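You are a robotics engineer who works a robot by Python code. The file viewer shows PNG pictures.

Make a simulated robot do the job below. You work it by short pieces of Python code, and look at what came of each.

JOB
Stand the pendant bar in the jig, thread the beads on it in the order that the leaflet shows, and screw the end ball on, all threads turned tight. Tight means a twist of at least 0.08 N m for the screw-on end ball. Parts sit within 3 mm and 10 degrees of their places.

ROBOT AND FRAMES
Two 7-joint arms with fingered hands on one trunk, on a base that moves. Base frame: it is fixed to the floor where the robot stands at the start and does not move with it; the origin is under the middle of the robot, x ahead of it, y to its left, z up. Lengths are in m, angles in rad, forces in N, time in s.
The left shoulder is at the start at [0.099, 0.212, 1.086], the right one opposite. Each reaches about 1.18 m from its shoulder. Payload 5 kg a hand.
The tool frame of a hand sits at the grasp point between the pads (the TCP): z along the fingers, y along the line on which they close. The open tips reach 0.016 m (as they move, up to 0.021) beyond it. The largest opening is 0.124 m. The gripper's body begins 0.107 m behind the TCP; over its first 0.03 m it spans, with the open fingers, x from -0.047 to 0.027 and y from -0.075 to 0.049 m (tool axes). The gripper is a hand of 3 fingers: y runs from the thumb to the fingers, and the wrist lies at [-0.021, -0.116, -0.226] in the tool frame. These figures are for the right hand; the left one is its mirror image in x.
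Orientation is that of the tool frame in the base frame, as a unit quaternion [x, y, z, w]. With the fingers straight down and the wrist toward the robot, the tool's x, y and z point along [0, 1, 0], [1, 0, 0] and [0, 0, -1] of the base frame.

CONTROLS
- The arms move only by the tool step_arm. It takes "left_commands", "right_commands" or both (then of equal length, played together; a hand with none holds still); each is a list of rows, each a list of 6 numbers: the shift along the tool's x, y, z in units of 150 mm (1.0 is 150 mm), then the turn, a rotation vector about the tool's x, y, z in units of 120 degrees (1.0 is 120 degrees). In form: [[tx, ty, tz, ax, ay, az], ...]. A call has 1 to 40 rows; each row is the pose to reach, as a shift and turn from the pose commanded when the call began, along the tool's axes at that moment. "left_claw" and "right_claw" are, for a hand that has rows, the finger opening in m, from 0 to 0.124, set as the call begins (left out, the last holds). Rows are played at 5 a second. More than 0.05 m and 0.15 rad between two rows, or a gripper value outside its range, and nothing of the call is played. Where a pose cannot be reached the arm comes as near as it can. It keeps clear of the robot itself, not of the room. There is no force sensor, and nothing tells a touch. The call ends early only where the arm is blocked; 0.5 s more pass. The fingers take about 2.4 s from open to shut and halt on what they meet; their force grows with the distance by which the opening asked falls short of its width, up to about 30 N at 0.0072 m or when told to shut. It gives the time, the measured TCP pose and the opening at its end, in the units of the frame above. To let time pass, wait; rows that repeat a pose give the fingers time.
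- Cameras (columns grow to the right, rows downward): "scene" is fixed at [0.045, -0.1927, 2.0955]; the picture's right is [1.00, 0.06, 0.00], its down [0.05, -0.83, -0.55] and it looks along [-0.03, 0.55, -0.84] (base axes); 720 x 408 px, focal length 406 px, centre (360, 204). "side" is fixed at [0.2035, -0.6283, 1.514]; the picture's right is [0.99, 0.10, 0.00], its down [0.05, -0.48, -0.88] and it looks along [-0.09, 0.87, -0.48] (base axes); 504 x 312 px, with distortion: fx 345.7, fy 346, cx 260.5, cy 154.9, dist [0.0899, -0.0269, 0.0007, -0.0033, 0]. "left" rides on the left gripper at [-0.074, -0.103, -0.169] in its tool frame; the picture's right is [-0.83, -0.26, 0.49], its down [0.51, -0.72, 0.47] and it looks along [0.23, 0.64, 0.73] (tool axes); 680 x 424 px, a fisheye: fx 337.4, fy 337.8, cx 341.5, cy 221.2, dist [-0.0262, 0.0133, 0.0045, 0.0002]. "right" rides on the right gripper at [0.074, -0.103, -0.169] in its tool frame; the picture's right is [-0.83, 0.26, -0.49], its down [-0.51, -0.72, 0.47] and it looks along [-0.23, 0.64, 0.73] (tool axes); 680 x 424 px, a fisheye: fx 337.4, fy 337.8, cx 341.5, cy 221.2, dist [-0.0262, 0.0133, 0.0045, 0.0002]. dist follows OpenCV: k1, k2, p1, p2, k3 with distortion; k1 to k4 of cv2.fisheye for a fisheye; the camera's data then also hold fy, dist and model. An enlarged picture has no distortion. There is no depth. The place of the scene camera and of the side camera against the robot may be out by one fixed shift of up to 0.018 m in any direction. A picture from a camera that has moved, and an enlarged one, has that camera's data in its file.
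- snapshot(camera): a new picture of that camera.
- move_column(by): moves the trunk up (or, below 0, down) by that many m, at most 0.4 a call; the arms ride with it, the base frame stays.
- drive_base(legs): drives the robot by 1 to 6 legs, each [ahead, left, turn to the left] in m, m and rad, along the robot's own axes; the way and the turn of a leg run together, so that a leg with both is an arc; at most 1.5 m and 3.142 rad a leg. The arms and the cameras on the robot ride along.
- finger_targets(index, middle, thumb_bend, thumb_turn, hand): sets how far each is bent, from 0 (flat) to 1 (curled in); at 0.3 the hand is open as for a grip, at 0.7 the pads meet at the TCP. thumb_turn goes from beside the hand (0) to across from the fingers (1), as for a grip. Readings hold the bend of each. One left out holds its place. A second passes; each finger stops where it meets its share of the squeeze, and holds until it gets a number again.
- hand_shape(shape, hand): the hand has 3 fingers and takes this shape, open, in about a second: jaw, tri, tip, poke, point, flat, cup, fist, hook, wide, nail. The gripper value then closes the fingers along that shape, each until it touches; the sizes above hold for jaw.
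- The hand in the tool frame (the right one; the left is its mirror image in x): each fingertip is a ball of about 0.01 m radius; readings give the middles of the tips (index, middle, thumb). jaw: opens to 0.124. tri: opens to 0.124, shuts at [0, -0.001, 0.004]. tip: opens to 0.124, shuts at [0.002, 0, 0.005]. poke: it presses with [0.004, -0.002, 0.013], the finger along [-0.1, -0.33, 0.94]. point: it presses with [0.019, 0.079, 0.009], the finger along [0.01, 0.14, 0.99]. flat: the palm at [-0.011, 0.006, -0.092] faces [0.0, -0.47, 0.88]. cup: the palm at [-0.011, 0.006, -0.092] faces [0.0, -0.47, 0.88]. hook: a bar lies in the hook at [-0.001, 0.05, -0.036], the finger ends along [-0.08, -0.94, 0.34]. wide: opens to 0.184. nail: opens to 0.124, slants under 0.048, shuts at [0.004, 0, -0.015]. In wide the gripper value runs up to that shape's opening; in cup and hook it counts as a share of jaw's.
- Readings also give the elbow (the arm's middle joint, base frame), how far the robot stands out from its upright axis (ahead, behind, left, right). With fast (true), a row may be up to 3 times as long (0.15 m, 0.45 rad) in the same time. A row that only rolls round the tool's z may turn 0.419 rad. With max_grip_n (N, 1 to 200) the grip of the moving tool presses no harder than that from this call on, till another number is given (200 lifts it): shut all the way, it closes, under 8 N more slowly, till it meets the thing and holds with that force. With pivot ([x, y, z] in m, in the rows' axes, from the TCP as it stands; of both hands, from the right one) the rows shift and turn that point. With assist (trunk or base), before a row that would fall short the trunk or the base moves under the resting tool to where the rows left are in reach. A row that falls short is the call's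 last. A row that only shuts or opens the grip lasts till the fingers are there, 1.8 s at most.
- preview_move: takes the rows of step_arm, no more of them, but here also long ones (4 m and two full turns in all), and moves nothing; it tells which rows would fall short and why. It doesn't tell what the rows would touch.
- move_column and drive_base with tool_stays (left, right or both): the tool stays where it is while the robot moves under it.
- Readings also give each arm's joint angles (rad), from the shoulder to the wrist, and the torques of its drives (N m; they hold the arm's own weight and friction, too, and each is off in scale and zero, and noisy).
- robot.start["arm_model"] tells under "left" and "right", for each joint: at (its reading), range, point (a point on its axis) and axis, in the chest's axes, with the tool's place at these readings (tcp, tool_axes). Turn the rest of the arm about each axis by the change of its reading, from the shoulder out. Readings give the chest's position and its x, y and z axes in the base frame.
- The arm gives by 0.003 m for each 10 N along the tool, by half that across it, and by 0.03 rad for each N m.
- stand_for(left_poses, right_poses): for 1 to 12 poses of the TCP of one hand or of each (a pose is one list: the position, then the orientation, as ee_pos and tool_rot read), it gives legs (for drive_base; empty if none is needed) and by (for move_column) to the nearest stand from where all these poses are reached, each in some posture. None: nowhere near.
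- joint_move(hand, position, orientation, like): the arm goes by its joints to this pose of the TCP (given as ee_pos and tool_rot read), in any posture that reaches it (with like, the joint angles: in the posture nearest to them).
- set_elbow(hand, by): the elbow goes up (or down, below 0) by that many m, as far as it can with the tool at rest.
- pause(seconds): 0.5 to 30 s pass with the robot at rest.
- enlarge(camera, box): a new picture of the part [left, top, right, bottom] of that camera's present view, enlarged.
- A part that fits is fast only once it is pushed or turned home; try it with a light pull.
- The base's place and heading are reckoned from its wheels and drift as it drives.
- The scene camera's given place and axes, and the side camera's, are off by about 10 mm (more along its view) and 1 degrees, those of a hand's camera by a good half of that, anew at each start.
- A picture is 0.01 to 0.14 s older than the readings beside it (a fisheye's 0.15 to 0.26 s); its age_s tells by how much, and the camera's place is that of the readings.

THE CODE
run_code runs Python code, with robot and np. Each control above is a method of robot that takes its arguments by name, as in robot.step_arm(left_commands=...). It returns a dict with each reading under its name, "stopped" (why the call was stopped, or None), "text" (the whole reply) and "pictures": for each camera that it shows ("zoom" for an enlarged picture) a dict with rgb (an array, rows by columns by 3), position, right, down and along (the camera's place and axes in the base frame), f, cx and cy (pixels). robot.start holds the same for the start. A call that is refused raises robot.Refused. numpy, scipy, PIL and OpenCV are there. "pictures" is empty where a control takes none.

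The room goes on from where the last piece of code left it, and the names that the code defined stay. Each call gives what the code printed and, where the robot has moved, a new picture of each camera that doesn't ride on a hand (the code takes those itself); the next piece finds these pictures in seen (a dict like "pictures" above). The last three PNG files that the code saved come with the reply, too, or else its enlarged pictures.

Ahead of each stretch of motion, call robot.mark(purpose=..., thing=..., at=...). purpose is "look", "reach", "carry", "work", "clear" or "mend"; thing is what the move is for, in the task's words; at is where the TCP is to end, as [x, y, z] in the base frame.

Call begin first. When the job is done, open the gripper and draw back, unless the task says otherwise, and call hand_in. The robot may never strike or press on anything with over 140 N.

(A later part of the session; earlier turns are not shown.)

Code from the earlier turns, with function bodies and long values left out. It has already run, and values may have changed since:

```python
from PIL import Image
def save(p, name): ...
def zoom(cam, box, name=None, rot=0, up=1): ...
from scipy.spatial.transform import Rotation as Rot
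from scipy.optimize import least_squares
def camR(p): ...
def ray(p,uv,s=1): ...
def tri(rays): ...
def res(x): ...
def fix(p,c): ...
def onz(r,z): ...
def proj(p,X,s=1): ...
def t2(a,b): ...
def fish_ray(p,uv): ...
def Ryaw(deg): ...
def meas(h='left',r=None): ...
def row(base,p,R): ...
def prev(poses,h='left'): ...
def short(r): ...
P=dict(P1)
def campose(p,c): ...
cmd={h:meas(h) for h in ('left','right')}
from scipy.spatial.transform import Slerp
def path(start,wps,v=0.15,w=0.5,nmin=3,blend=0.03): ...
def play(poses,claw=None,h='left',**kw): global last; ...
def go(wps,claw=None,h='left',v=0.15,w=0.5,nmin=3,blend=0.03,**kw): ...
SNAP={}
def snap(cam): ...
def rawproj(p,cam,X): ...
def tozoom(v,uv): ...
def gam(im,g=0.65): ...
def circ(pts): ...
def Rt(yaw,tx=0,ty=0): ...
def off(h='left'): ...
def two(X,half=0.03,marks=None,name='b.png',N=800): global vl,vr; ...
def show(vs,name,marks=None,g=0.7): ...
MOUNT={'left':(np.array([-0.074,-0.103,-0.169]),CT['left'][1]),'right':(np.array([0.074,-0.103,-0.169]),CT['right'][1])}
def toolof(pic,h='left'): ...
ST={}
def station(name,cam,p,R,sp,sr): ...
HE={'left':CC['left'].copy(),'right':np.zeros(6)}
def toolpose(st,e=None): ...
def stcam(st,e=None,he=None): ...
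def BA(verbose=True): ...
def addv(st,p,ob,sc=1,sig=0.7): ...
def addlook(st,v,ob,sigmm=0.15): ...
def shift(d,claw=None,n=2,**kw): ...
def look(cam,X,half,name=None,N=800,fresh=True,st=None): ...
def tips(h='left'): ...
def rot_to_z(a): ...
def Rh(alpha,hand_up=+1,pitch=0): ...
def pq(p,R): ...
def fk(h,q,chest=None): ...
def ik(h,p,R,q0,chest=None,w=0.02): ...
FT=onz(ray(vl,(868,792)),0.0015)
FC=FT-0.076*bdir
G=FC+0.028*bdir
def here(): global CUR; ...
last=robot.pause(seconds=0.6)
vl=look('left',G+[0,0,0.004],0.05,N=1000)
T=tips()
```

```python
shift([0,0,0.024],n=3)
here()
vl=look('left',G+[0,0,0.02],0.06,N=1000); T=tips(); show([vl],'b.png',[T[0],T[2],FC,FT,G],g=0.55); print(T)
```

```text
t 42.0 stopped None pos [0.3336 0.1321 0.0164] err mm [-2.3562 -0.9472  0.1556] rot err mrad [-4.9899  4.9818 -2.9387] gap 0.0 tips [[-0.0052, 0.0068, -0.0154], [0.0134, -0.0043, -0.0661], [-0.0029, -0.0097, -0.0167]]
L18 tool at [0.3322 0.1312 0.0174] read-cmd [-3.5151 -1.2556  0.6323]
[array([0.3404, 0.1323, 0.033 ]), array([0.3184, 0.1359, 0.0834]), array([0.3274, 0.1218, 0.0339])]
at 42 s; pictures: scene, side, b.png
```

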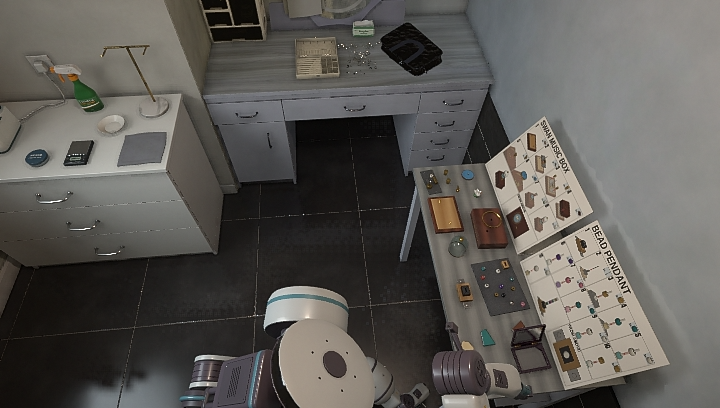

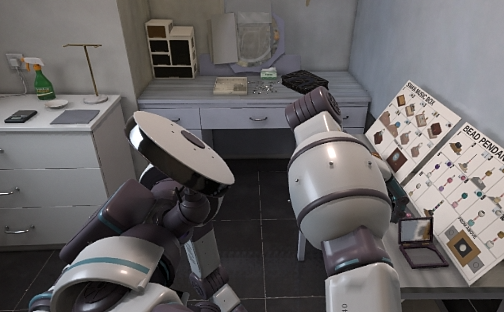

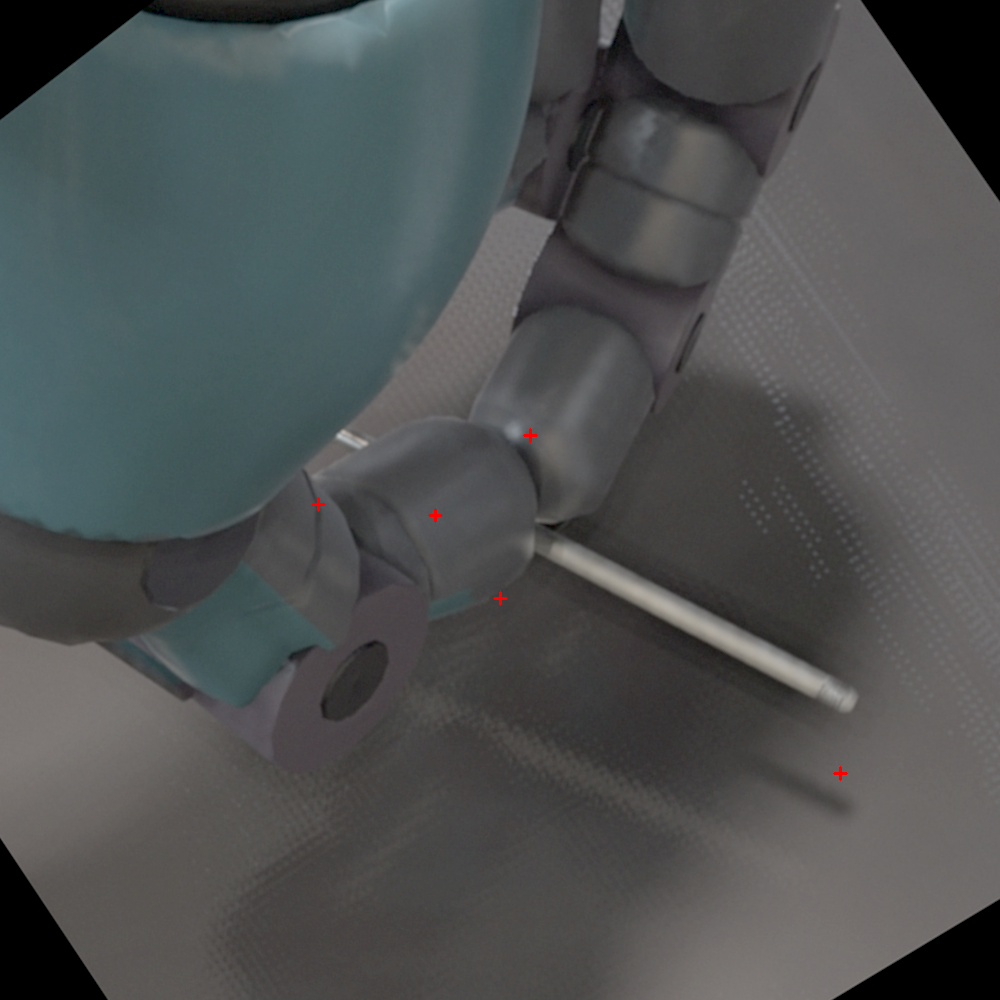

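```python
vr=look('right',FC+[0,0,0.022],0.04); show([vr],'b.png',[],g=0.55)
print(last['left_joint angles'],last['left_elbow'])
chest_hi=(np.array([-0.1647,0.0005,1.0976]),np.array([[0.8074,-0.0036,-0.59],[0.0045,1.0,0.0],[0.59,-0.0027,0.8074]]).T)
for a in (-20,0,15,30,45):
    r=robot.stand_for(left_poses=[pq([0.40,0.345,0.84],Rh(a,-1)),pq([0.40,0.345,0.88],Rh(a,-1))]); print(a,r['text'].replace('\n',' '))
    q,e1,e2=ik('left',np.array([0.40,0.345,0.84]),Rh(a,-1),np.array([0.23,0.6,0.2,2.3,0,-1,0.]),chest_hi); print(q,e1,e2,fk('left',q,chest_hi)[2][[3,5]])
```

```text
[0.757, 0.187, -0.672, 1.271, -0.586, -1.169, 1.751] [-0.0812, 0.2789, 0.4567]
-20 legs: [] by: 0.2
[ 0.5373 -0.3719  0.5185  2.3766  0.4401 -0.6544  0.9321] 1.791861473050947e-06 5.0437179159193284e-05 [[-0.1596  0.0549  0.6327]
 [ 0.1485  0.3134  0.8187]]
0 legs: [] by: 0.1
[ 0.4785 -0.4014  0.2751  2.3589 -0.6174 -0.4986  1.7772] 5.147658967059478e-05 0.00034734060427290165 [[-0.1818  0.0343  0.6415]
 [ 0.1744  0.2294  0.8187]]
15 legs: [] by: 0.1
[ 0.4906 -0.1694  0.0026  2.2831 -1.2748 -0.924   2.4122] 4.396412835326804e-05 0.000289368318769716 [[-0.1784  0.1317  0.6139]
 [ 0.2121  0.1749  0.8188]]
30 legs: [] by: 0.0
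[ 0.6258  0.0493 -0.2179  2.1656 -1.4333 -1.447   2.5581] 3.159622991910415e-05 0.00020105548939500218 [[-0.115   0.2278  0.6074]
 [ 0.2625  0.1321  0.8188]]
45 legs: [] by: 0.0
[ 0.7698  0.0858 -0.3031  2.0195 -1.5494 -1.7672  2.5776] 2.8905574650710306e-05 0.00017426618860776958 [[-0.0475  0.242   0.6176]
 [ 0.3223  0.1037  0.8187]]
at 42 s; pictures: scene, side, b.png
```

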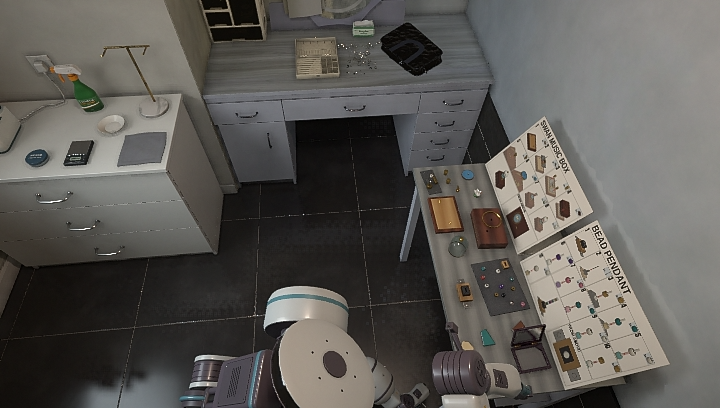

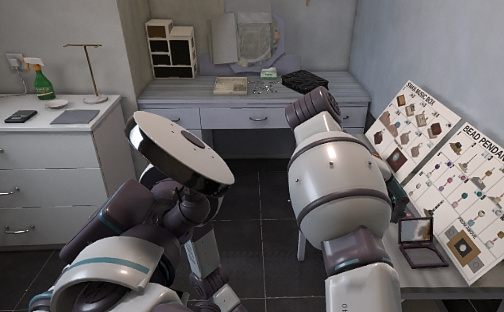

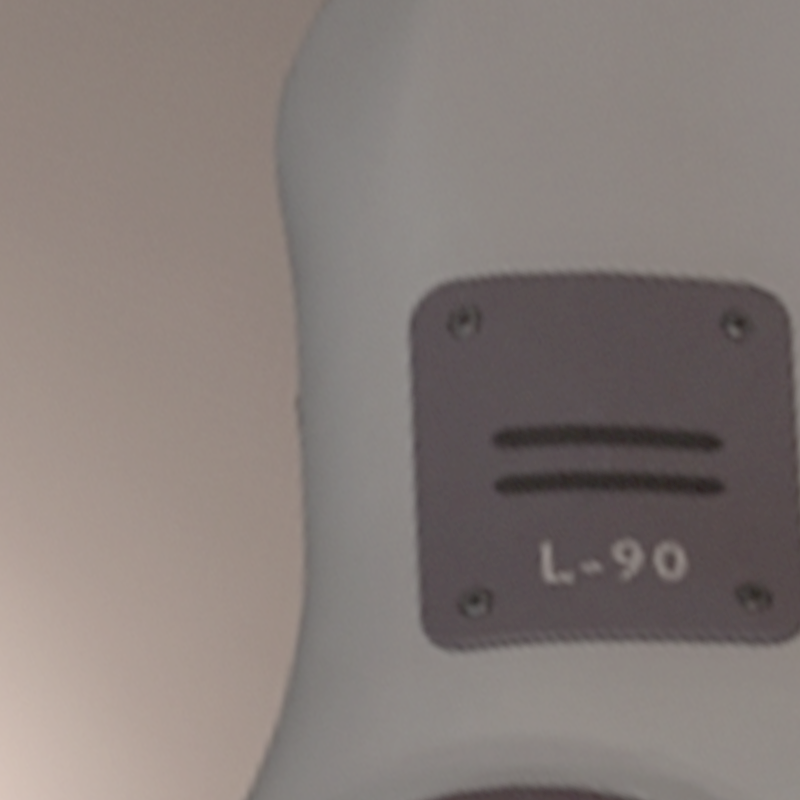

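```python
robot.mark(purpose='mend',thing='pendant bar',at=[0.40,0.345,0.87])
p,R=cmd['left']
go([(p+[-0.02,0.02,0.07],R),([0.25,0.27,0.27],Ryaw(30))],v=0.15,w=0.5,blend=0.05)
last=robot.move_column(by=0.25,tool_stays='right'); print(last['text'])
r=robot.snapshot(camera='left'); Image.fromarray(gam(r['pictures']['left']['rgb'])).save('c.png')
```

```text
t 45.3 stopped None pos [0.2473 0.269  0.2721] err mm [-2.7 -1.   2.1] rot err mrad [-2.     -3.4642 -0.0254] gap 0.0 tips [[-0.0052, 0.0068, -0.0154], [0.0134, -0.0043, -0.0661], [-0.0031, -0.0088, -0.0164]]
clock: 49.6
left_ee_pos: [0.2475, 0.2694, 0.5201]
left_tool_rot: [0.5, 0.866, -0.001, 0.001]
left_finger_gap: 0.0
left_shape: nail
left_bend: [0.76, 0.98, 0.54, 1.0]
left_fingertips: [[-0.0052, 0.0068, -0.0154], [0.0124, -0.004, -0.0671], [-0.0031, -0.0088, -0.0164]]
left_joint angles: [0.187, 0.271, -0.143, 2.079, -0.269, -1.222, 0.845]
left_joint torques: [3.21, 6.54, 0.6, 15.63, -0.88, 1.15, 0.64]
left_elbow: [-0.2928, 0.3355, 0.7346]
right_ee_pos: [0.3532, 0.0043, 1.0295]
right_tool_rot: [0.709, 0.706, 0.0, 0.0]
right_finger_gap: 0.1235
right_shape: jaw
right_bend: [0.3, 0.3, 0.3, 0.97]
right_fingertips: [[0.0095, 0.0709, 0.0033], [-0.0162, 0.0725, 0.0052], [0.0003, -0.0718, 0.0026]]
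right_joint angles: [2.152, 0.606, -1.415, 2.271, 1.058, -1.726, 1.585]
right_joint torques: [28.72, -3.29, 11.34, -2.68, -0.83, 0.35, -0.01]
right_elbow: [0.2488, -0.4587, 1.1994]
trunk travel left (down, up): [-0.375, 0.188]
robot x, y, heading: [-0.2494, 0.0041, -0.009]
stands out: [0.697, 0.278, 0.41, 0.534]
chest position: [-0.1828, 0.0011, 1.1915]
chest axes: [[0.855, -0.0039, -0.5187], [0.0045, 1.0, 0.0], [0.5187, -0.0024, 0.855]]
at 50 s; pictures: scene, side, c.png
```

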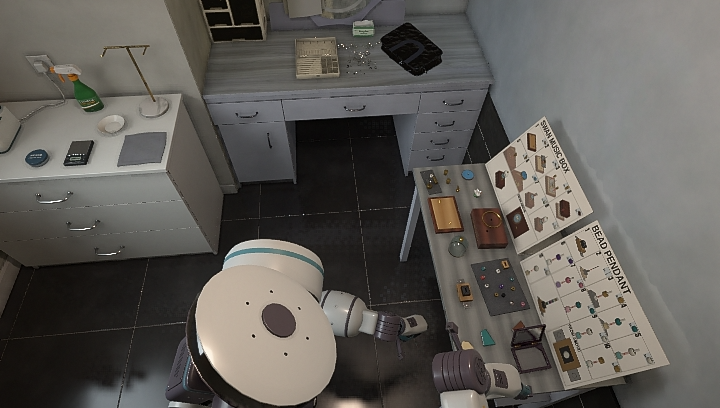

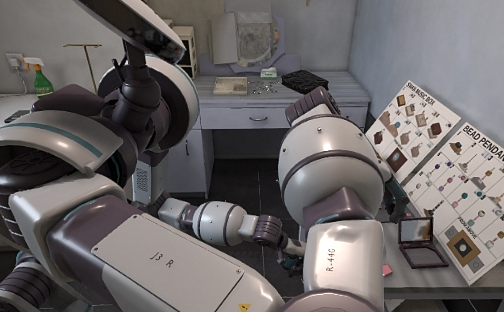

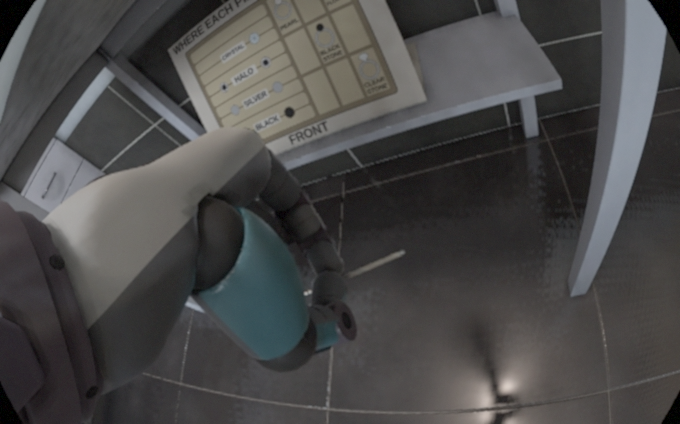

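```python
cmd['left']=(cmd['left'][0]+[0,0,0.25],cmd['left'][1]); OFF=np.array([-0.003,-0.001,0.001])
station('R2','right',(toolof(snap('right'),'right')[0]+meas('right')[0])/2,toolof(SNAP['right'],'right')[1],0.001,0.002)
RST='R2'
here(); p,R=toolpose(CUR); Xb=p+R@[0.01,0,-0.01]
a=look('right',Xb,0.06,st='R2',N=600); b=look('scene',Xb,0.06,N=600); c=look('side',Xb,0.06,N=600); show([a,b,c],'a.png',g=0.55)
for al in (-20,0,15,30,45):
    wps=[([0.22,0.42,0.70],Ryaw(10)),([0.22,0.44,0.88],Rot.from_matrix([Ryaw(0),Rh(al,-1)]).mean().as_matrix()),([0.39,0.35,0.90],Rh(al,-1)),([0.40,0.345,0.84],Rh(al,-1))]
    print(al,short(prev(wps)))
```

```text
L20 tool at [0.2469 0.2689 0.5205] read-cmd [-3.2293 -1.2409  0.0336]
-20 every row is in reach
0 left hand would fall short: row 2, 3 (row 2: joint 4 at its end (1 is at the shoulder); short by 0.019 m and 0.087 rad; another posture of the arm reaches the last pose; with assist the robot looks for a place from which the rows 
15 left hand would fall short: row 2, 3 (row 2: joint 4 at its end (1 is at the shoulder); short by 0.06 m and 0.332 rad; another posture of the arm reaches the last pose; with assist the robot looks for a place from which the rows a
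30 left hand would fall short: row 2, 3 (row 2: joint 4 at its end (1 is at the shoulder); short by 0.081 m and 0.489 rad; another posture of the arm reaches the last pose; with assist the robot looks for a place from which the rows 
45 left hand would fall short: row 2, 3 (row 2: joint 4 at its end (1 is at the shoulder); short by 0.094 m and 0.611 rad; another posture of the arm reaches the last pose; with assist the robot looks for a place from which the rows
at 50 s; pictures: scene, side, a.png
```

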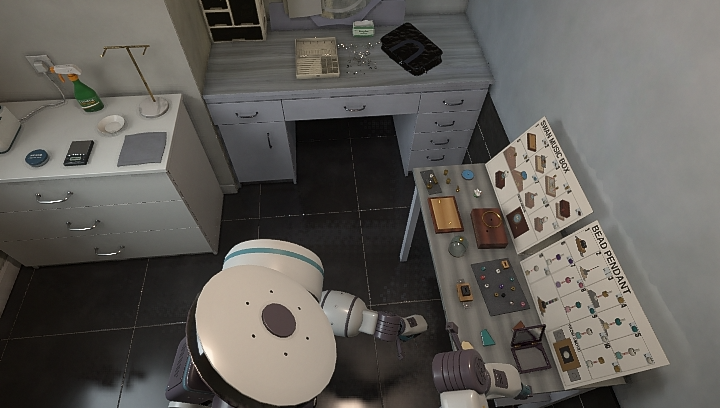

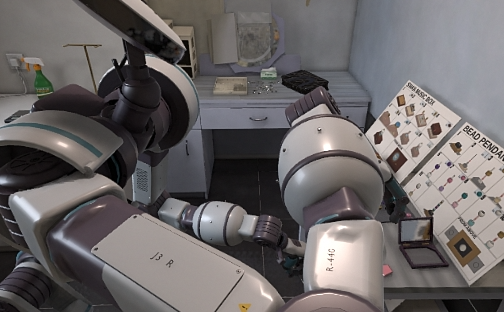

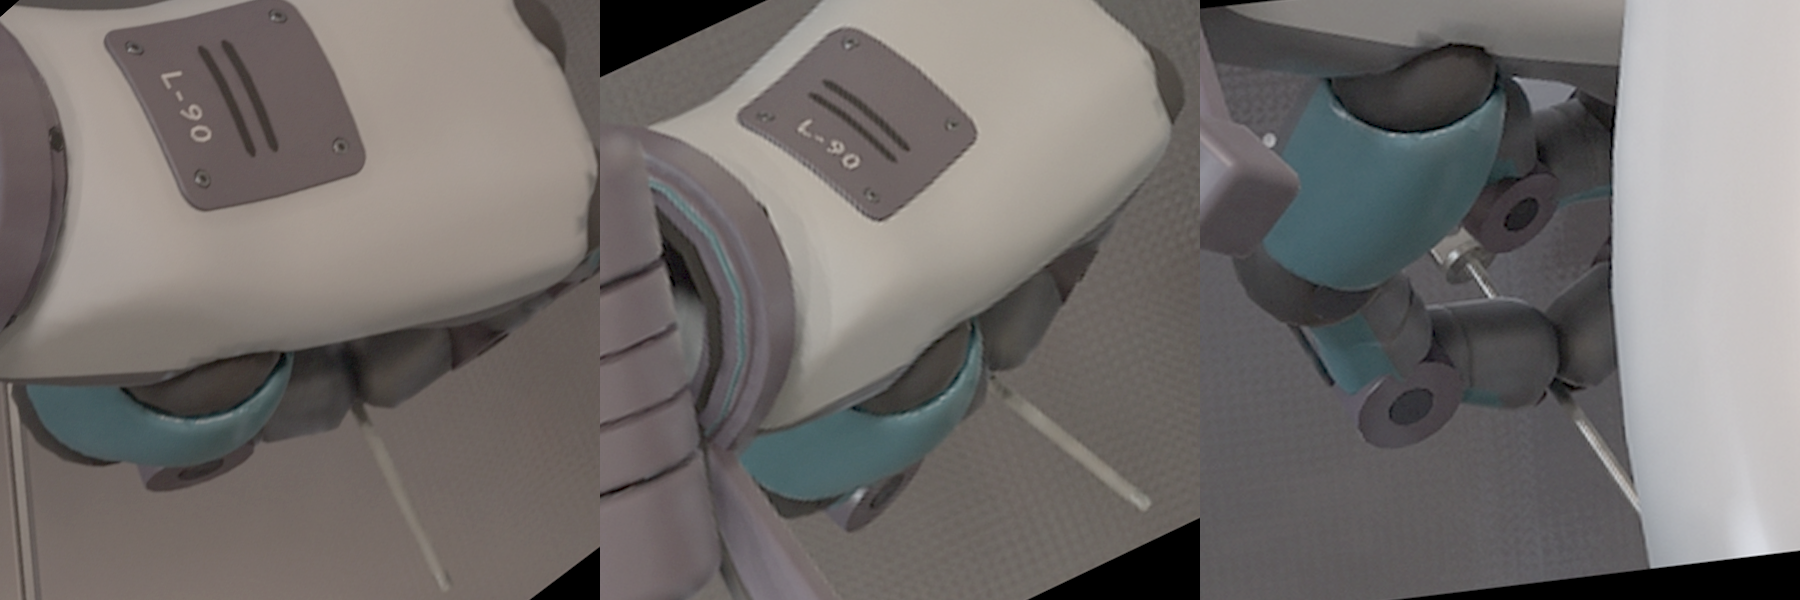

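```python
e0=np.array([0.3653,0.0092]); ed=np.array([0.3114,0.3817])-e0; ed/=np.linalg.norm(ed); en=np.array([ed[1],-ed[0]])
def d_table(X):
    a=(X[:,:2]-e0)@en; b=(X[:,:2]-e0)@ed
    q=np.c_[np.maximum(-a,a-0.5),np.maximum(-b,b-1.0),np.maximum(X[:,2]-0.781,0.70-X[:,2])]
    return np.linalg.norm(np.maximum(q,0),axis=1)+np.minimum(q.max(1),0)
def d_cyl(X,c,r,top):
    q=np.c_[np.linalg.norm(X[:,:2]-c,axis=1)-r,X[:,2]-top]; return np.linalg.norm(np.maximum(q,0),axis=1)+np.minimum(q.max(1),0)
# spheres of the left hand (tool frame), pinch nearly shut
HS=np.array([[-0.004,0.009,-0.015,0.011],[-0.003,-0.01,-0.016,0.012],[-0.004,0.028,-0.028,0.014],[-0.004,0.045,-0.05,0.015],[-0.004,0.05,-0.09,0.018],[0.02,0.05,-0.09,0.018],[0.02,0.03,-0.045,0.016],[0,-0.033,-0.028,0.015],[0,-0.048,-0.06,0.018],[0,-0.048,-0.1,0.027],[0.008,0.0,-0.12,0.038],[0.01,-0.05,-0.15,0.04],[0.018,-0.085,-0.185,0.05],[0.021,-0.116,-0.226,0.07],[-0.08,-0.11,-0.18,0.03]])
def clear(poses,extra=None):
    S_=HS if extra is None else np.vstack([HS,extra]); out={}
    for i,(p,R) in enumerate(poses):
        X=p+S_[:,:3]@R.T
        for nm,d in (('table',d_table(X)),('dome',d_cyl(X,[0.384,0.503],0.036,0.87)),('mirror',d_cyl(X,[0.565,0.19],0.065,0.87)),('jig',d_cyl(X,[0.394,0.34],0.02,0.81))):
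            d=d-S_[:,3]; k=d.argmin()
            if nm not in out or d[k]<out[nm][0]: out[nm]=(round(float(d[k]),3),i,int(k))
    return out
ROD=np.array([[0.04,0,-0.009,0.007],[-0.053,0,-0.009,0.002]])
al=-15
Rm=Rot.from_matrix([Ryaw(-15),Rh(al,-1)]).mean().as_matrix()
wps=[([0.215,0.43,0.68],Ryaw(0)),([0.225,0.47,0.89],Rm),([0.33,0.41,0.93],Rh(al-8,-1)),([0.40,0.345,0.885],Rh(al,-1))]
ps=path(cmd['left'],wps,0.16,0.6,3,0.06); print(len(ps),clear(ps,ROD))
print(max(np.linalg.norm(a[0]-b[0]) for a,b in zip(ps,ps[1:])),max(Rot.from_matrix(a[1]@b[1].T).magnitude() for a,b in zip(ps,ps[1:])))
print(short(prev(ps)))
```

```text
40 {'table': (0.015, 8, 4), 'dome': (0.046, 36, 5), 'mirror': (0.16, 39, 7), 'jig': (0.028, 39, 15)}
0.025994856258436456 0.10431601964240626
left hand would fall short: row 35 (row 35: the arm would meet the robot's body; short by 0.007 m and 0.017 rad; another posture of the arm reaches the last pose; with assist the robot looks for a place from which the rows are in
at 50 s; pictures: scene, side
```

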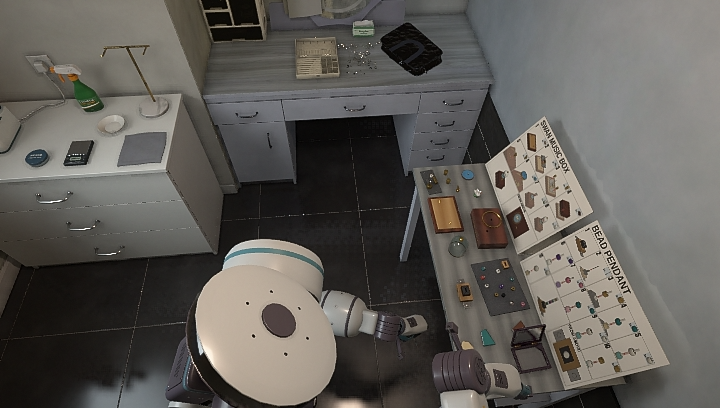

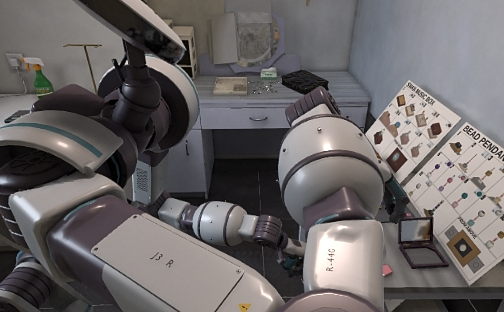

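```python
def Rmix(A,B,t): return Slerp([0,1],Rot.from_matrix([A,B]))(t).as_matrix()
cands={}
for al in (-10,0,15,30):
  for nm,wps in {
   'A':[([0.2,0.36,0.58],Ryaw(10)),([0.205,0.45,0.89],Ryaw(-15)),([0.36,0.39,0.93],Rmix(Ryaw(-15),Rh(al,-1),0.45)),([0.41,0.345,0.92],Rmix(Ryaw(-15),Rh(al,-1),0.9)),([0.405,0.342,0.885],Rh(al,-1))],
  }.items():
    ps=path(cmd['left'],wps,0.16,0.6,3,0.06); cands[nm,al]=ps
    print(nm,al,len(ps),clear(ps,ROD),max(Rot.from_matrix(a[1]@b[1].T).magnitude() for a,b in zip(ps,ps[1:])),short(prev(ps)))
```

```text
A -10 40 {'table': (0.037, 11, 5), 'dome': (0.052, 36, 5), 'mirror': (0.151, 39, 7), 'jig': (0.028, 39, 15)} 0.11670177019048371 every row is in reach
A 0 40 {'table': (0.037, 11, 5), 'dome': (0.059, 24, 15), 'mirror': (0.143, 39, 7), 'jig': (0.028, 39, 15)} 0.12096683116845364 every row is in reach
A 15 40 {'table': (0.038, 10, 5), 'dome': (0.061, 24, 15), 'mirror': (0.132, 39, 7), 'jig': (0.028, 39, 15)} 0.12738171615220018 every row is in reach
A 30 40 {'table': (0.037, 10, 5), 'dome': (0.064, 24, 15), 'mirror': (0.121, 39, 7), 'jig': (0.028, 39, 15)} 0.133633033482299 every row is in reach
at 50 s; pictures: scene, side
```

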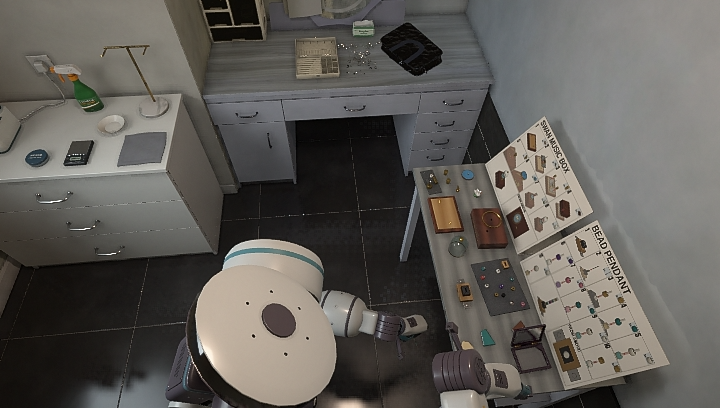

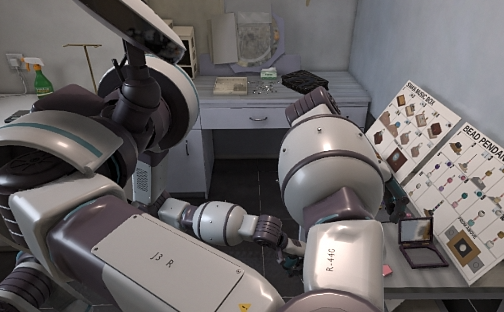

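```python
def fishpx(o,R,X):
    q=(np.atleast_2d(X)-o)@R; r=np.hypot(q[:,0],q[:,1]); th=np.arctan2(r,q[:,2]); td=th*(1-0.0262*th**2+0.0133*th**4+0.0045*th**6)
    return np.c_[337.4*td*q[:,0]/r+341.5,337.8*td*q[:,1]/r+221.2]
lb0=np.array([0.609,0.4668,0.78]); le=np.array([0.6716-0.609,0.0517-0.4668,0]); le/=np.linalg.norm(le); lu=np.array([0.7586-0.609,0.4886-0.4668,0.266]); lu/=np.linalg.norm(lu); ln=np.cross(le,lu); ln*=-np.sign(ln[0])
def d_leaf(X):
    a=(X-lb0)@ln; b=(X-lb0)@le-0.43
    return np.where(b>0,np.hypot(np.maximum(a,0),b),a)
HR=np.vstack([HS*[-1,1,1,1],[[0.009,0.071,0.004,0.012],[-0.016,0.072,0.005,0.012],[0,-0.072,0.002,0.013],[0,0.075,-0.045,0.02]]])
Jc=np.array([0.394,0.34,0.845]); pr0,Rr0=meas('right')
def ev(x):
    p=x[:3]; R=Rot.from_rotvec(x[3:]).as_matrix()@Rr0; o=p+R@MOUNT['right'][0]; Rc=R@MOUNT['right'][1]
    d=Jc-o; az=np.degrees(np.arctan2(d[1],d[0])); el=np.degrees(np.arctan2(-d[2],np.hypot(d[0],d[1])))
    uv=fishpx(o,Rc,[[0.394,0.34,0.79],[0.394,0.34,0.92],[0.47,0.43,0.79],[0.56,0.36,0.79],[0.583,0.307,0.79]])
    X=p+HR[:,:3]@R.T; cl=np.min([d_table(X),d_leaf(X),d_cyl(X,[0.575,0.17],0.07,0.87)],0)-HR[:,3]
    return p,R,o,az,el,np.linalg.norm(d),uv,cl,X
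def cost(x):
    p,R,o,az,el,L,uv,cl,X=ev(x); pos=lambda a:np.maximum(a,0)
    return np.r_[(az-113)/6,(el-24)/4,(L-0.35)/0.08,x[3:]/0.8,pos(uv[:,0]-310)/8,pos(45-uv[:,1])/5,pos(uv[:,1]-380)/5,pos(np.hypot(uv[:,0]-341,uv[:,1]-221)-320)/5,pos(0.04-cl)/0.003,pos(X[:,1]+HR[:,3]-0.11)/0.005]
s_=least_squares(cost,np.r_[0.58,0,0.9,Rot.from_euler('z',45,degrees=True).as_rotvec()])
pR,RR,oR,az,el,L,uv,cl,X=ev(s_.x); print(pR,RR,oR,az,el,L,uv,cl.min(),X[:,1].max())
cmd['right']=(np.array([0.353,0.0042,1.0312]),Rr0)
psR=path(cmd['right'],[(pR+[-0.03,-0.02,0.08],Rmix(Rr0,RR,0.8)),(pR,RR)],0.1,0.4,40,0.05)
print(short(prev(psR,'right')))
print(min((np.min([d_table(p+HR[:,:3]@R.T),d_leaf(p+HR[:,:3]@R.T),d_cyl(p+HR[:,:3]@R.T,[0.575,0.17],0.07,0.87)],0)-HR[:,3]).min() for p,R in psR))
q,e1,e2=ik('right',pR,RR,np.array(last['right_joint angles'])); print(q,e1,e2,fk('right',q)[2])
```

```text
[ 0.5871 -0.0008  0.851 ] [[-0.6662  0.648  -0.3692]
 [ 0.6265  0.7548  0.1943]
 [ 0.4046 -0.1019 -0.9088]] [ 0.5335 -0.065   1.045 ] 109.00513576564225 25.02825862154578 0.47277432411565057 [[107.6908 126.997 ]
 [ 73.1844  45.2973]
 [156.5273  78.5337]
 [217.209   83.6854]
 [240.1644  98.6886]] 0.03983647887881586 0.05920447869982346
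every row is in reach
0.03983647887881586
[ 1.6798  0.4446 -1.0589  1.25    1.5585 -1.2388 -0.0822] 3.440627666114489e-05 0.0001474955350403743 [[-0.1663 -0.127   1.1811]
 [-0.1667 -0.2107  1.1811]
 [-0.0495 -0.273   1.1263]
 [ 0.2437 -0.3901  1.0089]
 [ 0.3754 -0.3278  1.0138]
 [ 0.6096 -0.1453  1.0592]
 [ 0.6148 -0.1118  1.0158]]
at 50 s; pictures: scene, side
```

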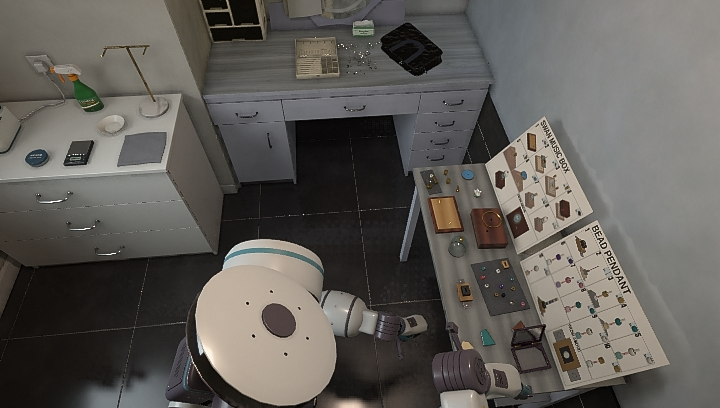

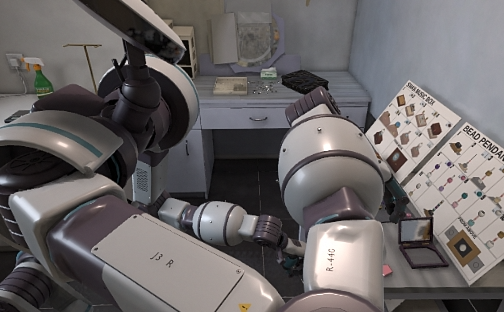

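```python
psL=cands['A',15]
rowsL=[[float(x) for x in row(cmd['left'],p,R)] for p,R in psL]; rowsR=[[float(x) for x in row(cmd['right'],p,R)] for p,R in psR]
r=robot.preview_move(left_commands=rowsL,right_commands=rowsR); print(r['text'])
if 'short' not in r['text']:
    robot.mark(purpose='mend',thing='pendant bar',at=[0.405,0.342,0.885])
    last=robot.step_arm(left_commands=rowsL,right_commands=rowsR); print(last['text'])
    cmd['left']=psL[-1]; cmd['right']=psR[-1]
    station('R3','right',(toolof(snap('right'),'right')[0]+meas('right')[0])/2,toolof(SNAP['right'],'right')[1],0.001,0.002); RST='R3'
    here()
    Image.fromarray(np.hstack([gam(SNAP['left']['rgb']),gam(SNAP['right']['rgb'])])).save('a.png')
    X=np.array([0.394,0.34,0.865])
    vl=look('left',X,0.08,N=700); vr=look('right',X,0.08,st=RST,N=700); vs=look('side',X,0.08,N=700); show([vl,vr,vs],'b.png')
```

```text
every row is in reach
left fingertips at the last pose, as now bent (base frame): [[0.387, 0.344, 0.891], [0.34, 0.32, 0.872], [0.389, 0.328, 0.888]]
right fingertips at the last pose, as now bent (base frame): [[0.626, 0.059, 0.843], [0.643, 0.044, 0.832], [0.54, -0.055, 0.856]]
clock: 58.1
left_ee_pos: [0.4031, 0.3414, 0.884]
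left_tool_rot: [-0.09, 0.702, 0.094, 0.7]
left_finger_gap: 0.0
left_shape: nail
left_bend: [0.76, 0.98, 0.56, 1.0]
left_fingertips: [[-0.007, 0.006, -0.015], [0.0124, -0.004, -0.0671], [-0.0025, -0.0081, -0.0174]]
left_joint angles: [0.403, -0.251, 0.063, 2.161, -1.391, -0.798, 2.541]
left_joint torques: [8.87, -4.4, -7.63, 14.44, -1.26, 1.23, 0.32]
left_elbow: [-0.1952, 0.0939, 0.7165]
right_ee_pos: [0.5877, 0.0002, 0.8492]
right_tool_rot: [0.349, 0.913, 0.026, -0.211]
right_finger_gap: 0.1235
right_shape: jaw
right_bend: [0.3, 0.3, 0.3, 0.97]
right_fingertips: [[0.0095, 0.0709, 0.0033], [-0.0162, 0.0725, 0.0052], [0.0003, -0.0718, 0.0026]]
right_joint angles: [1.803, 0.489, -1.29, 1.25, 1.726, -1.11, -0.091]
right_joint torques: [38.96, -2.01, 11.15, 2.43, 0.5, 1.1, -0.09]
right_elbow: [0.2545, -0.4064, 1.0549]
left joints allow a turn about the tool's z of: [0.175, -1.92]
right joints allow a turn about the tool's z of: [2.618, -1.222]
trunk travel left (down, up): [-0.375, 0.188]
robot x, y, heading: [-0.2494, 0.0041, -0.009]
stands out: [0.933, 0.278, 0.394, 0.498]
chest position: [-0.1828, 0.0011, 1.1914]
chest axes: [[0.8549, -0.0038, -0.5188], [0.0045, 1.0, 0.0001], [0.5188, -0.0024, 0.8549]]
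L22 tool at [0.4025 0.3409 0.8853] read-cmd [-2.032  -1.2553 -0.4397]
at 58 s; pictures: scene, side, a.png
```

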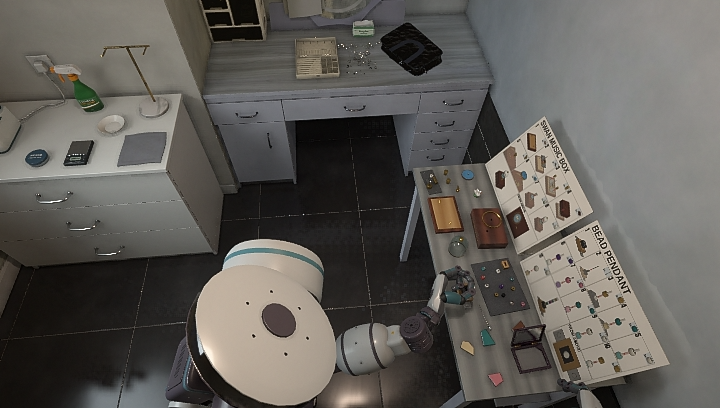

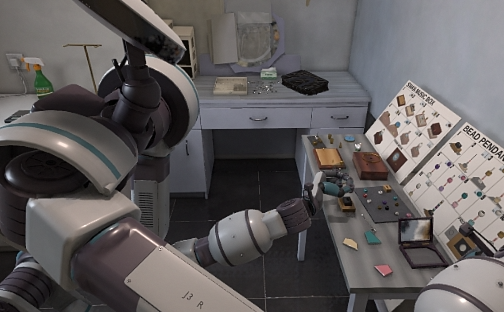

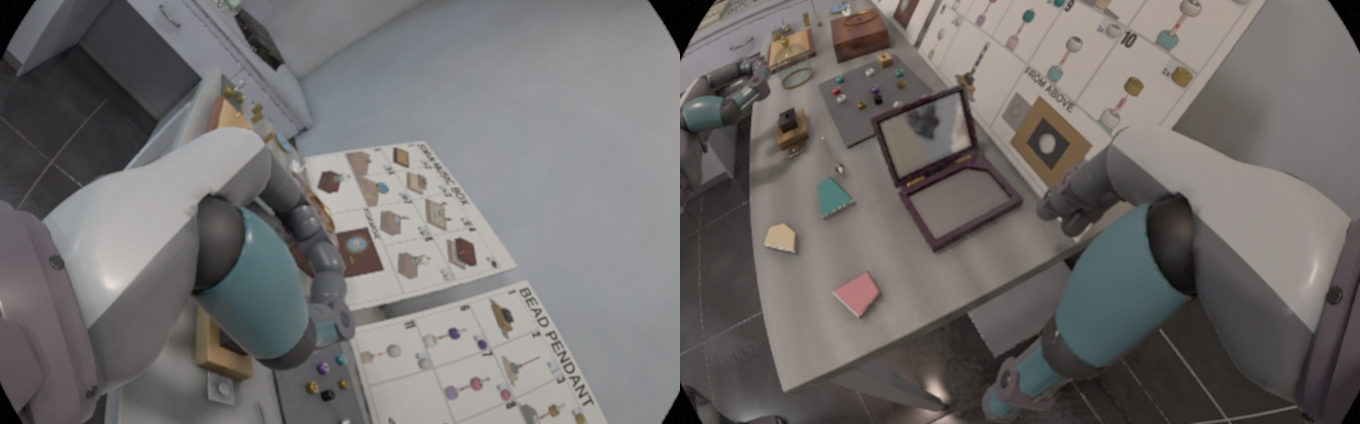

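```python
X=np.array([0.46,0.26,0.785])
a=look('scene',X,0.09,N=700); b=look('right',X,0.09,st=RST,N=700); c=look('side',X,0.09,N=700)
show([a,b],'a.png'); show([c],'c.png')
vm=look('scene',[0.5,0.34,0.79],0.14,N=900); show([vm],'b.png',[P[n] for n in ['tealA','tealB','red','whiteA','whiteB','purple','goldA','goldB','black','pink','ball']])
```

```text
at 58 s; pictures: a.png, c.png, b.png
```

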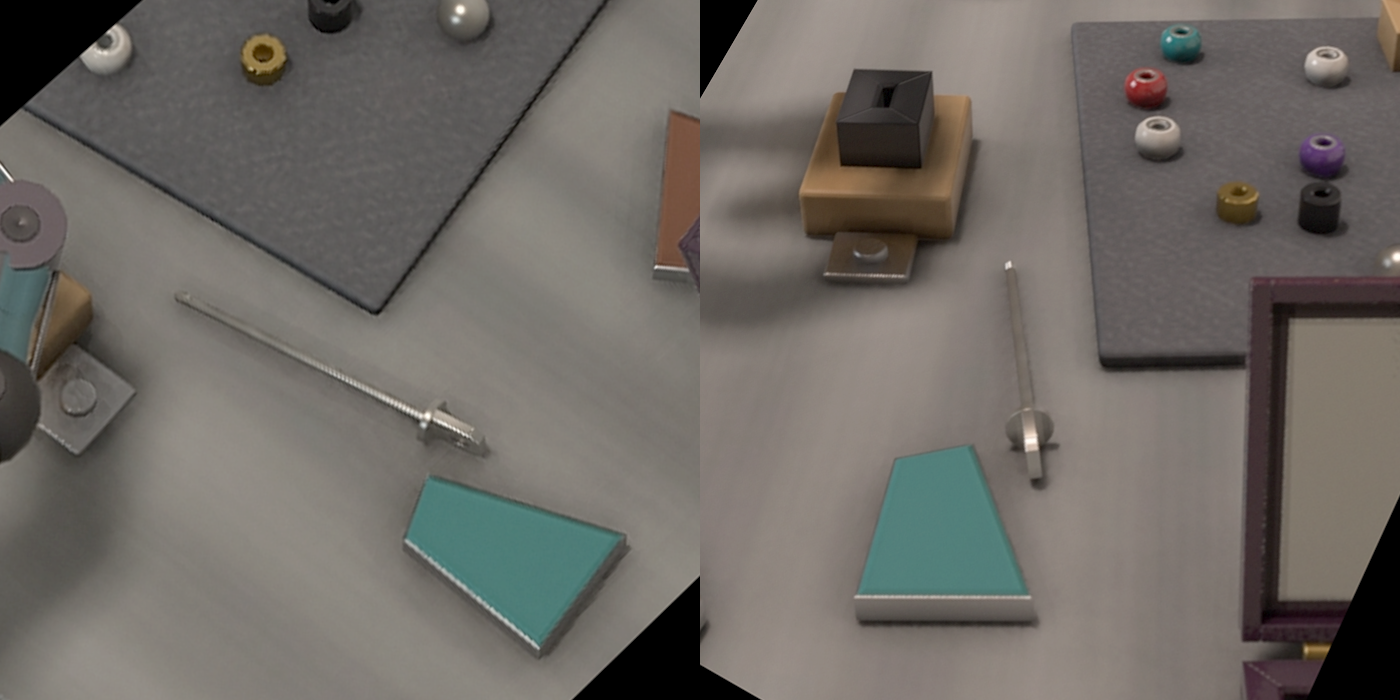

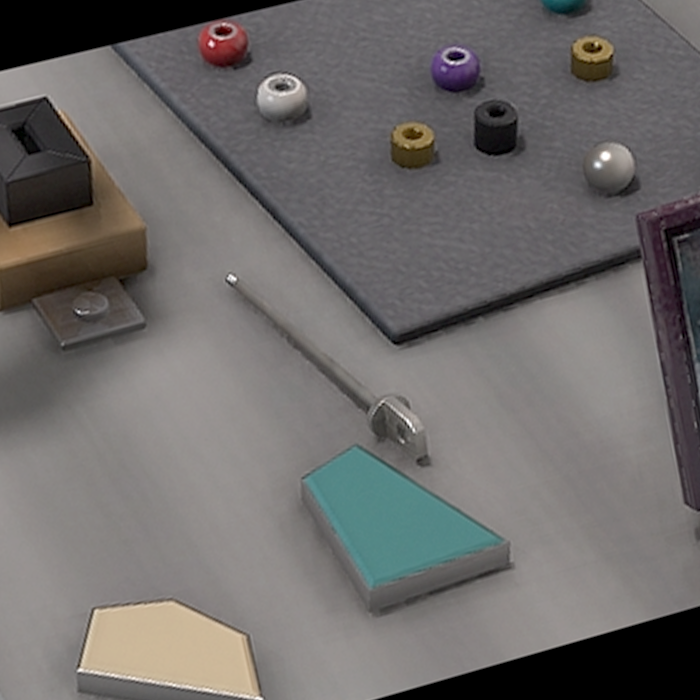

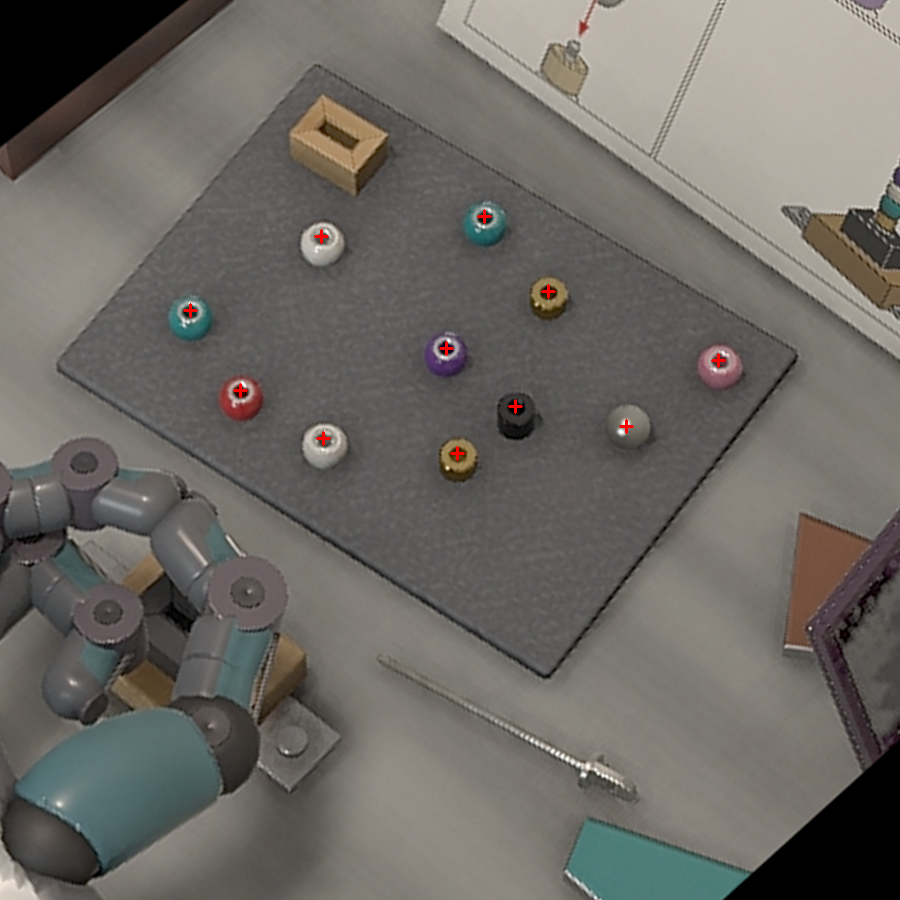

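```python
p,R=toolpose(CUR); X=p+R@[0,0,-0.02]
a=look('scene',X,0.045,N=700); b=look('right',X,0.035,st=RST,N=700); c=look('left',X,0.03,N=700); d=look('side',X,0.045,N=700)
T=tips(); show([a,b],'a.png',[T[0],T[2]],g=0.55); show([c,d],'b.png',[T[0],T[2]],g=0.55)
```

```text
at 58 s; pictures: a.png, b.png
```

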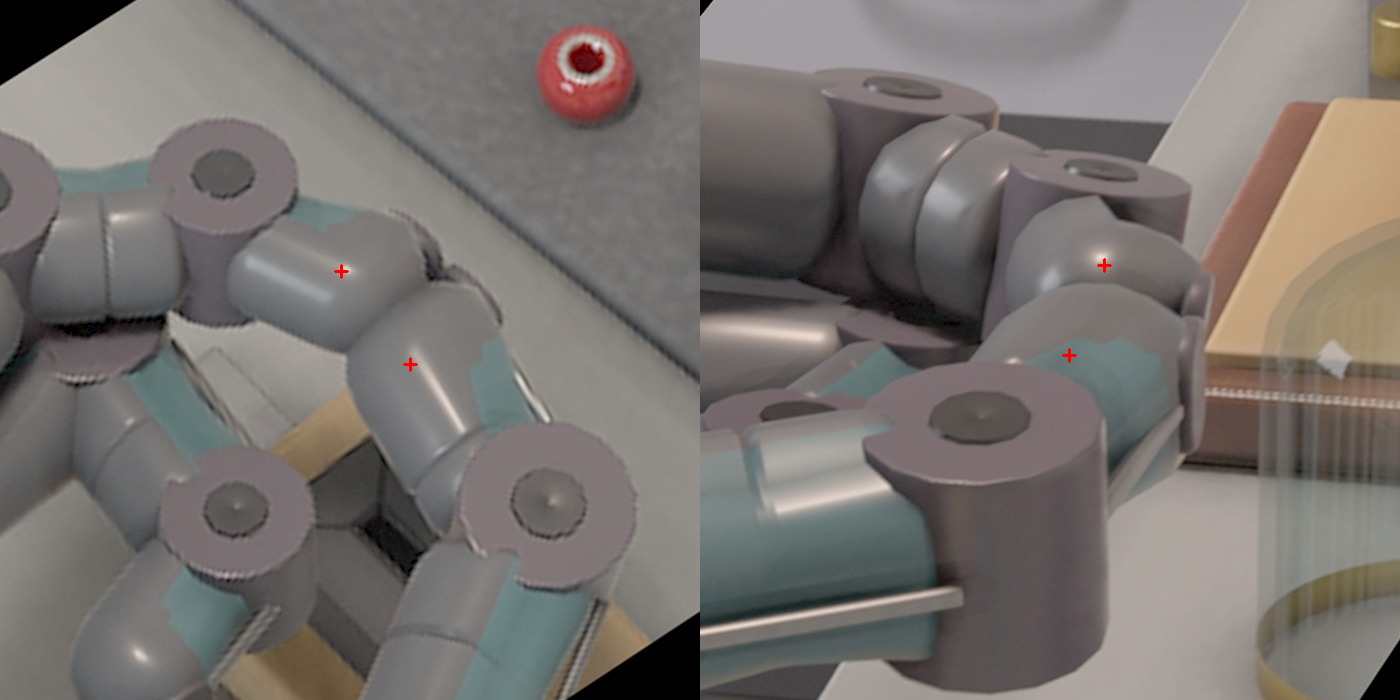

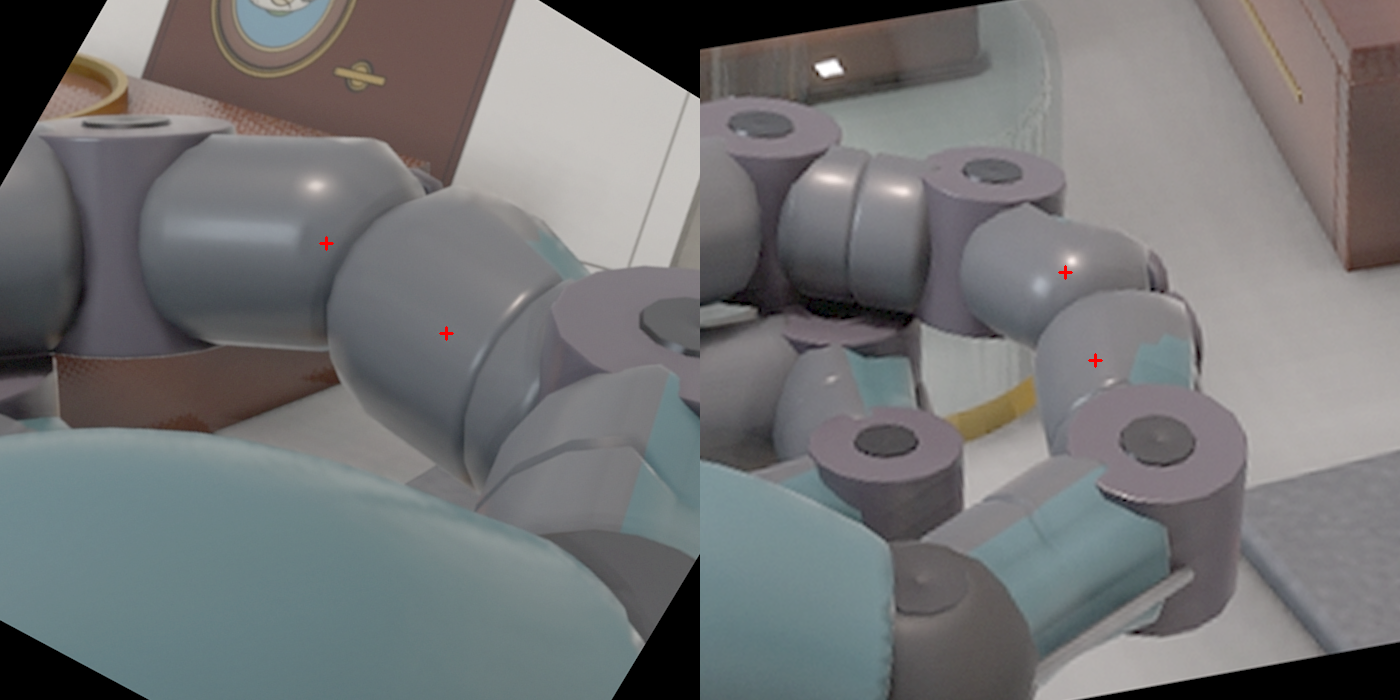

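```python
X=np.array([0.46,0.26,0.785])
a=look('scene',X,0.09,N=700); b=look('right',X,0.09,st=RST,N=700); c=look('side',X,0.09,N=700)
addlook('scene',a,dict(t_tip=(177,296),t_col=(427,420),goldB=(263,52),ball=(464,15),sc2=(78,396),m4=(376,312),g1=(428,476)),0.35)
addlook(RST,b,dict(t_tip=(308,264),t_col=(330,429),goldB=(538,189),tealA=(482,32),red=(447,75),whiteA=(458,123),whiteB=(627,53),purple=(623,142),black=(620,192),sc2=(170,249),m4=(401,356),m1=(373,24),j1=(154,70),j2=(232,72),j3=(221,123),j4=(139,121),g1=(272,446)),0.3)
addlook('side',c,dict(t_tip=(230,277),t_col=(388,416),goldB=(412,133),red=(223,29),whiteA=(282,82),purple=(456,54),goldA=(592,46),black=(496,109),ball=(609,168),sc2=(90,304),m4=(396,337),g1=(357,445)),0.35)
BA(False)
for n in ('t_tip','t_col','g1','m4','m1','sc2','goldB','j1','j4'): print(n,P[n])
bd=P['t_tip']-P['t_col']; print(np.linalg.norm(bd),np.degrees(np.arctan2(bd[1],bd[0]))); print(HE,ST[RST]['e'])
WL=np.array([0.425,0.36,0.94])
psL=path(cmd['left'],[([0.41,0.35,0.93],Rh(0,-1)),(WL,Rh(-70,-1))],0.12,0.5,3,0.04); print(len(psL),clear(psL),short(prev(psL)))
print(short(prev(psL[::3]+[(WL,Rh(-70,-1)),([0.458,0.254,0.94],Rh(-70,-1)),([0.42,0.32,0.95],Rmix(Rh(-70,-1),Ryaw(10),0.5)),([0.394,0.34,0.89],Ryaw(8)),([0.394,0.34,0.85],Ryaw(8))])))
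print(short(prev([([0.52,0.1,0.95],Ryaw(30)),([0.461,0.246,0.85],Ryaw(20)),([0.461,0.246,0.775],Ryaw(20)),([0.47,0.22,0.93],Ryaw(20))],'right')))
```

```text
t_tip [0.4389 0.3036 0.7807]
t_col [0.461  0.2327 0.783 ]
g1 [0.4494 0.2202 0.7861]
m4 [0.4728 0.2645 0.7829]
m1 [0.4289 0.448  0.783 ]
sc2 [0.3999 0.299  0.7835]
goldB [0.4994 0.3363 0.7928]
j1 [0.38   0.3546 0.8093]
j4 [0.3844 0.3234 0.8092]
0.07430636228250093 107.31719596993196
{'left': array([-0.0009, -0.0012, -0.0071, -0.0033,  0.0022,  0.0099]), 'right': array([-0.004 ,  0.0013, -0.0015,  0.0079, -0.0046, -0.0012])} [ 0.0002 -0.0003  0.0012 -0.0004  0.0001 -0.0001]
21 {'table': (0.067, 0, 10), 'dome': (0.023, 17, 10), 'mirror': (0.134, 0, 7), 'jig': (0.048, 0, 6)} every row is in reach
every row is in reach
every row is in reach
at 58 s; pictures: scene, side, 244_zoom.png, 246_zoom.png, 248_zoom.png
```

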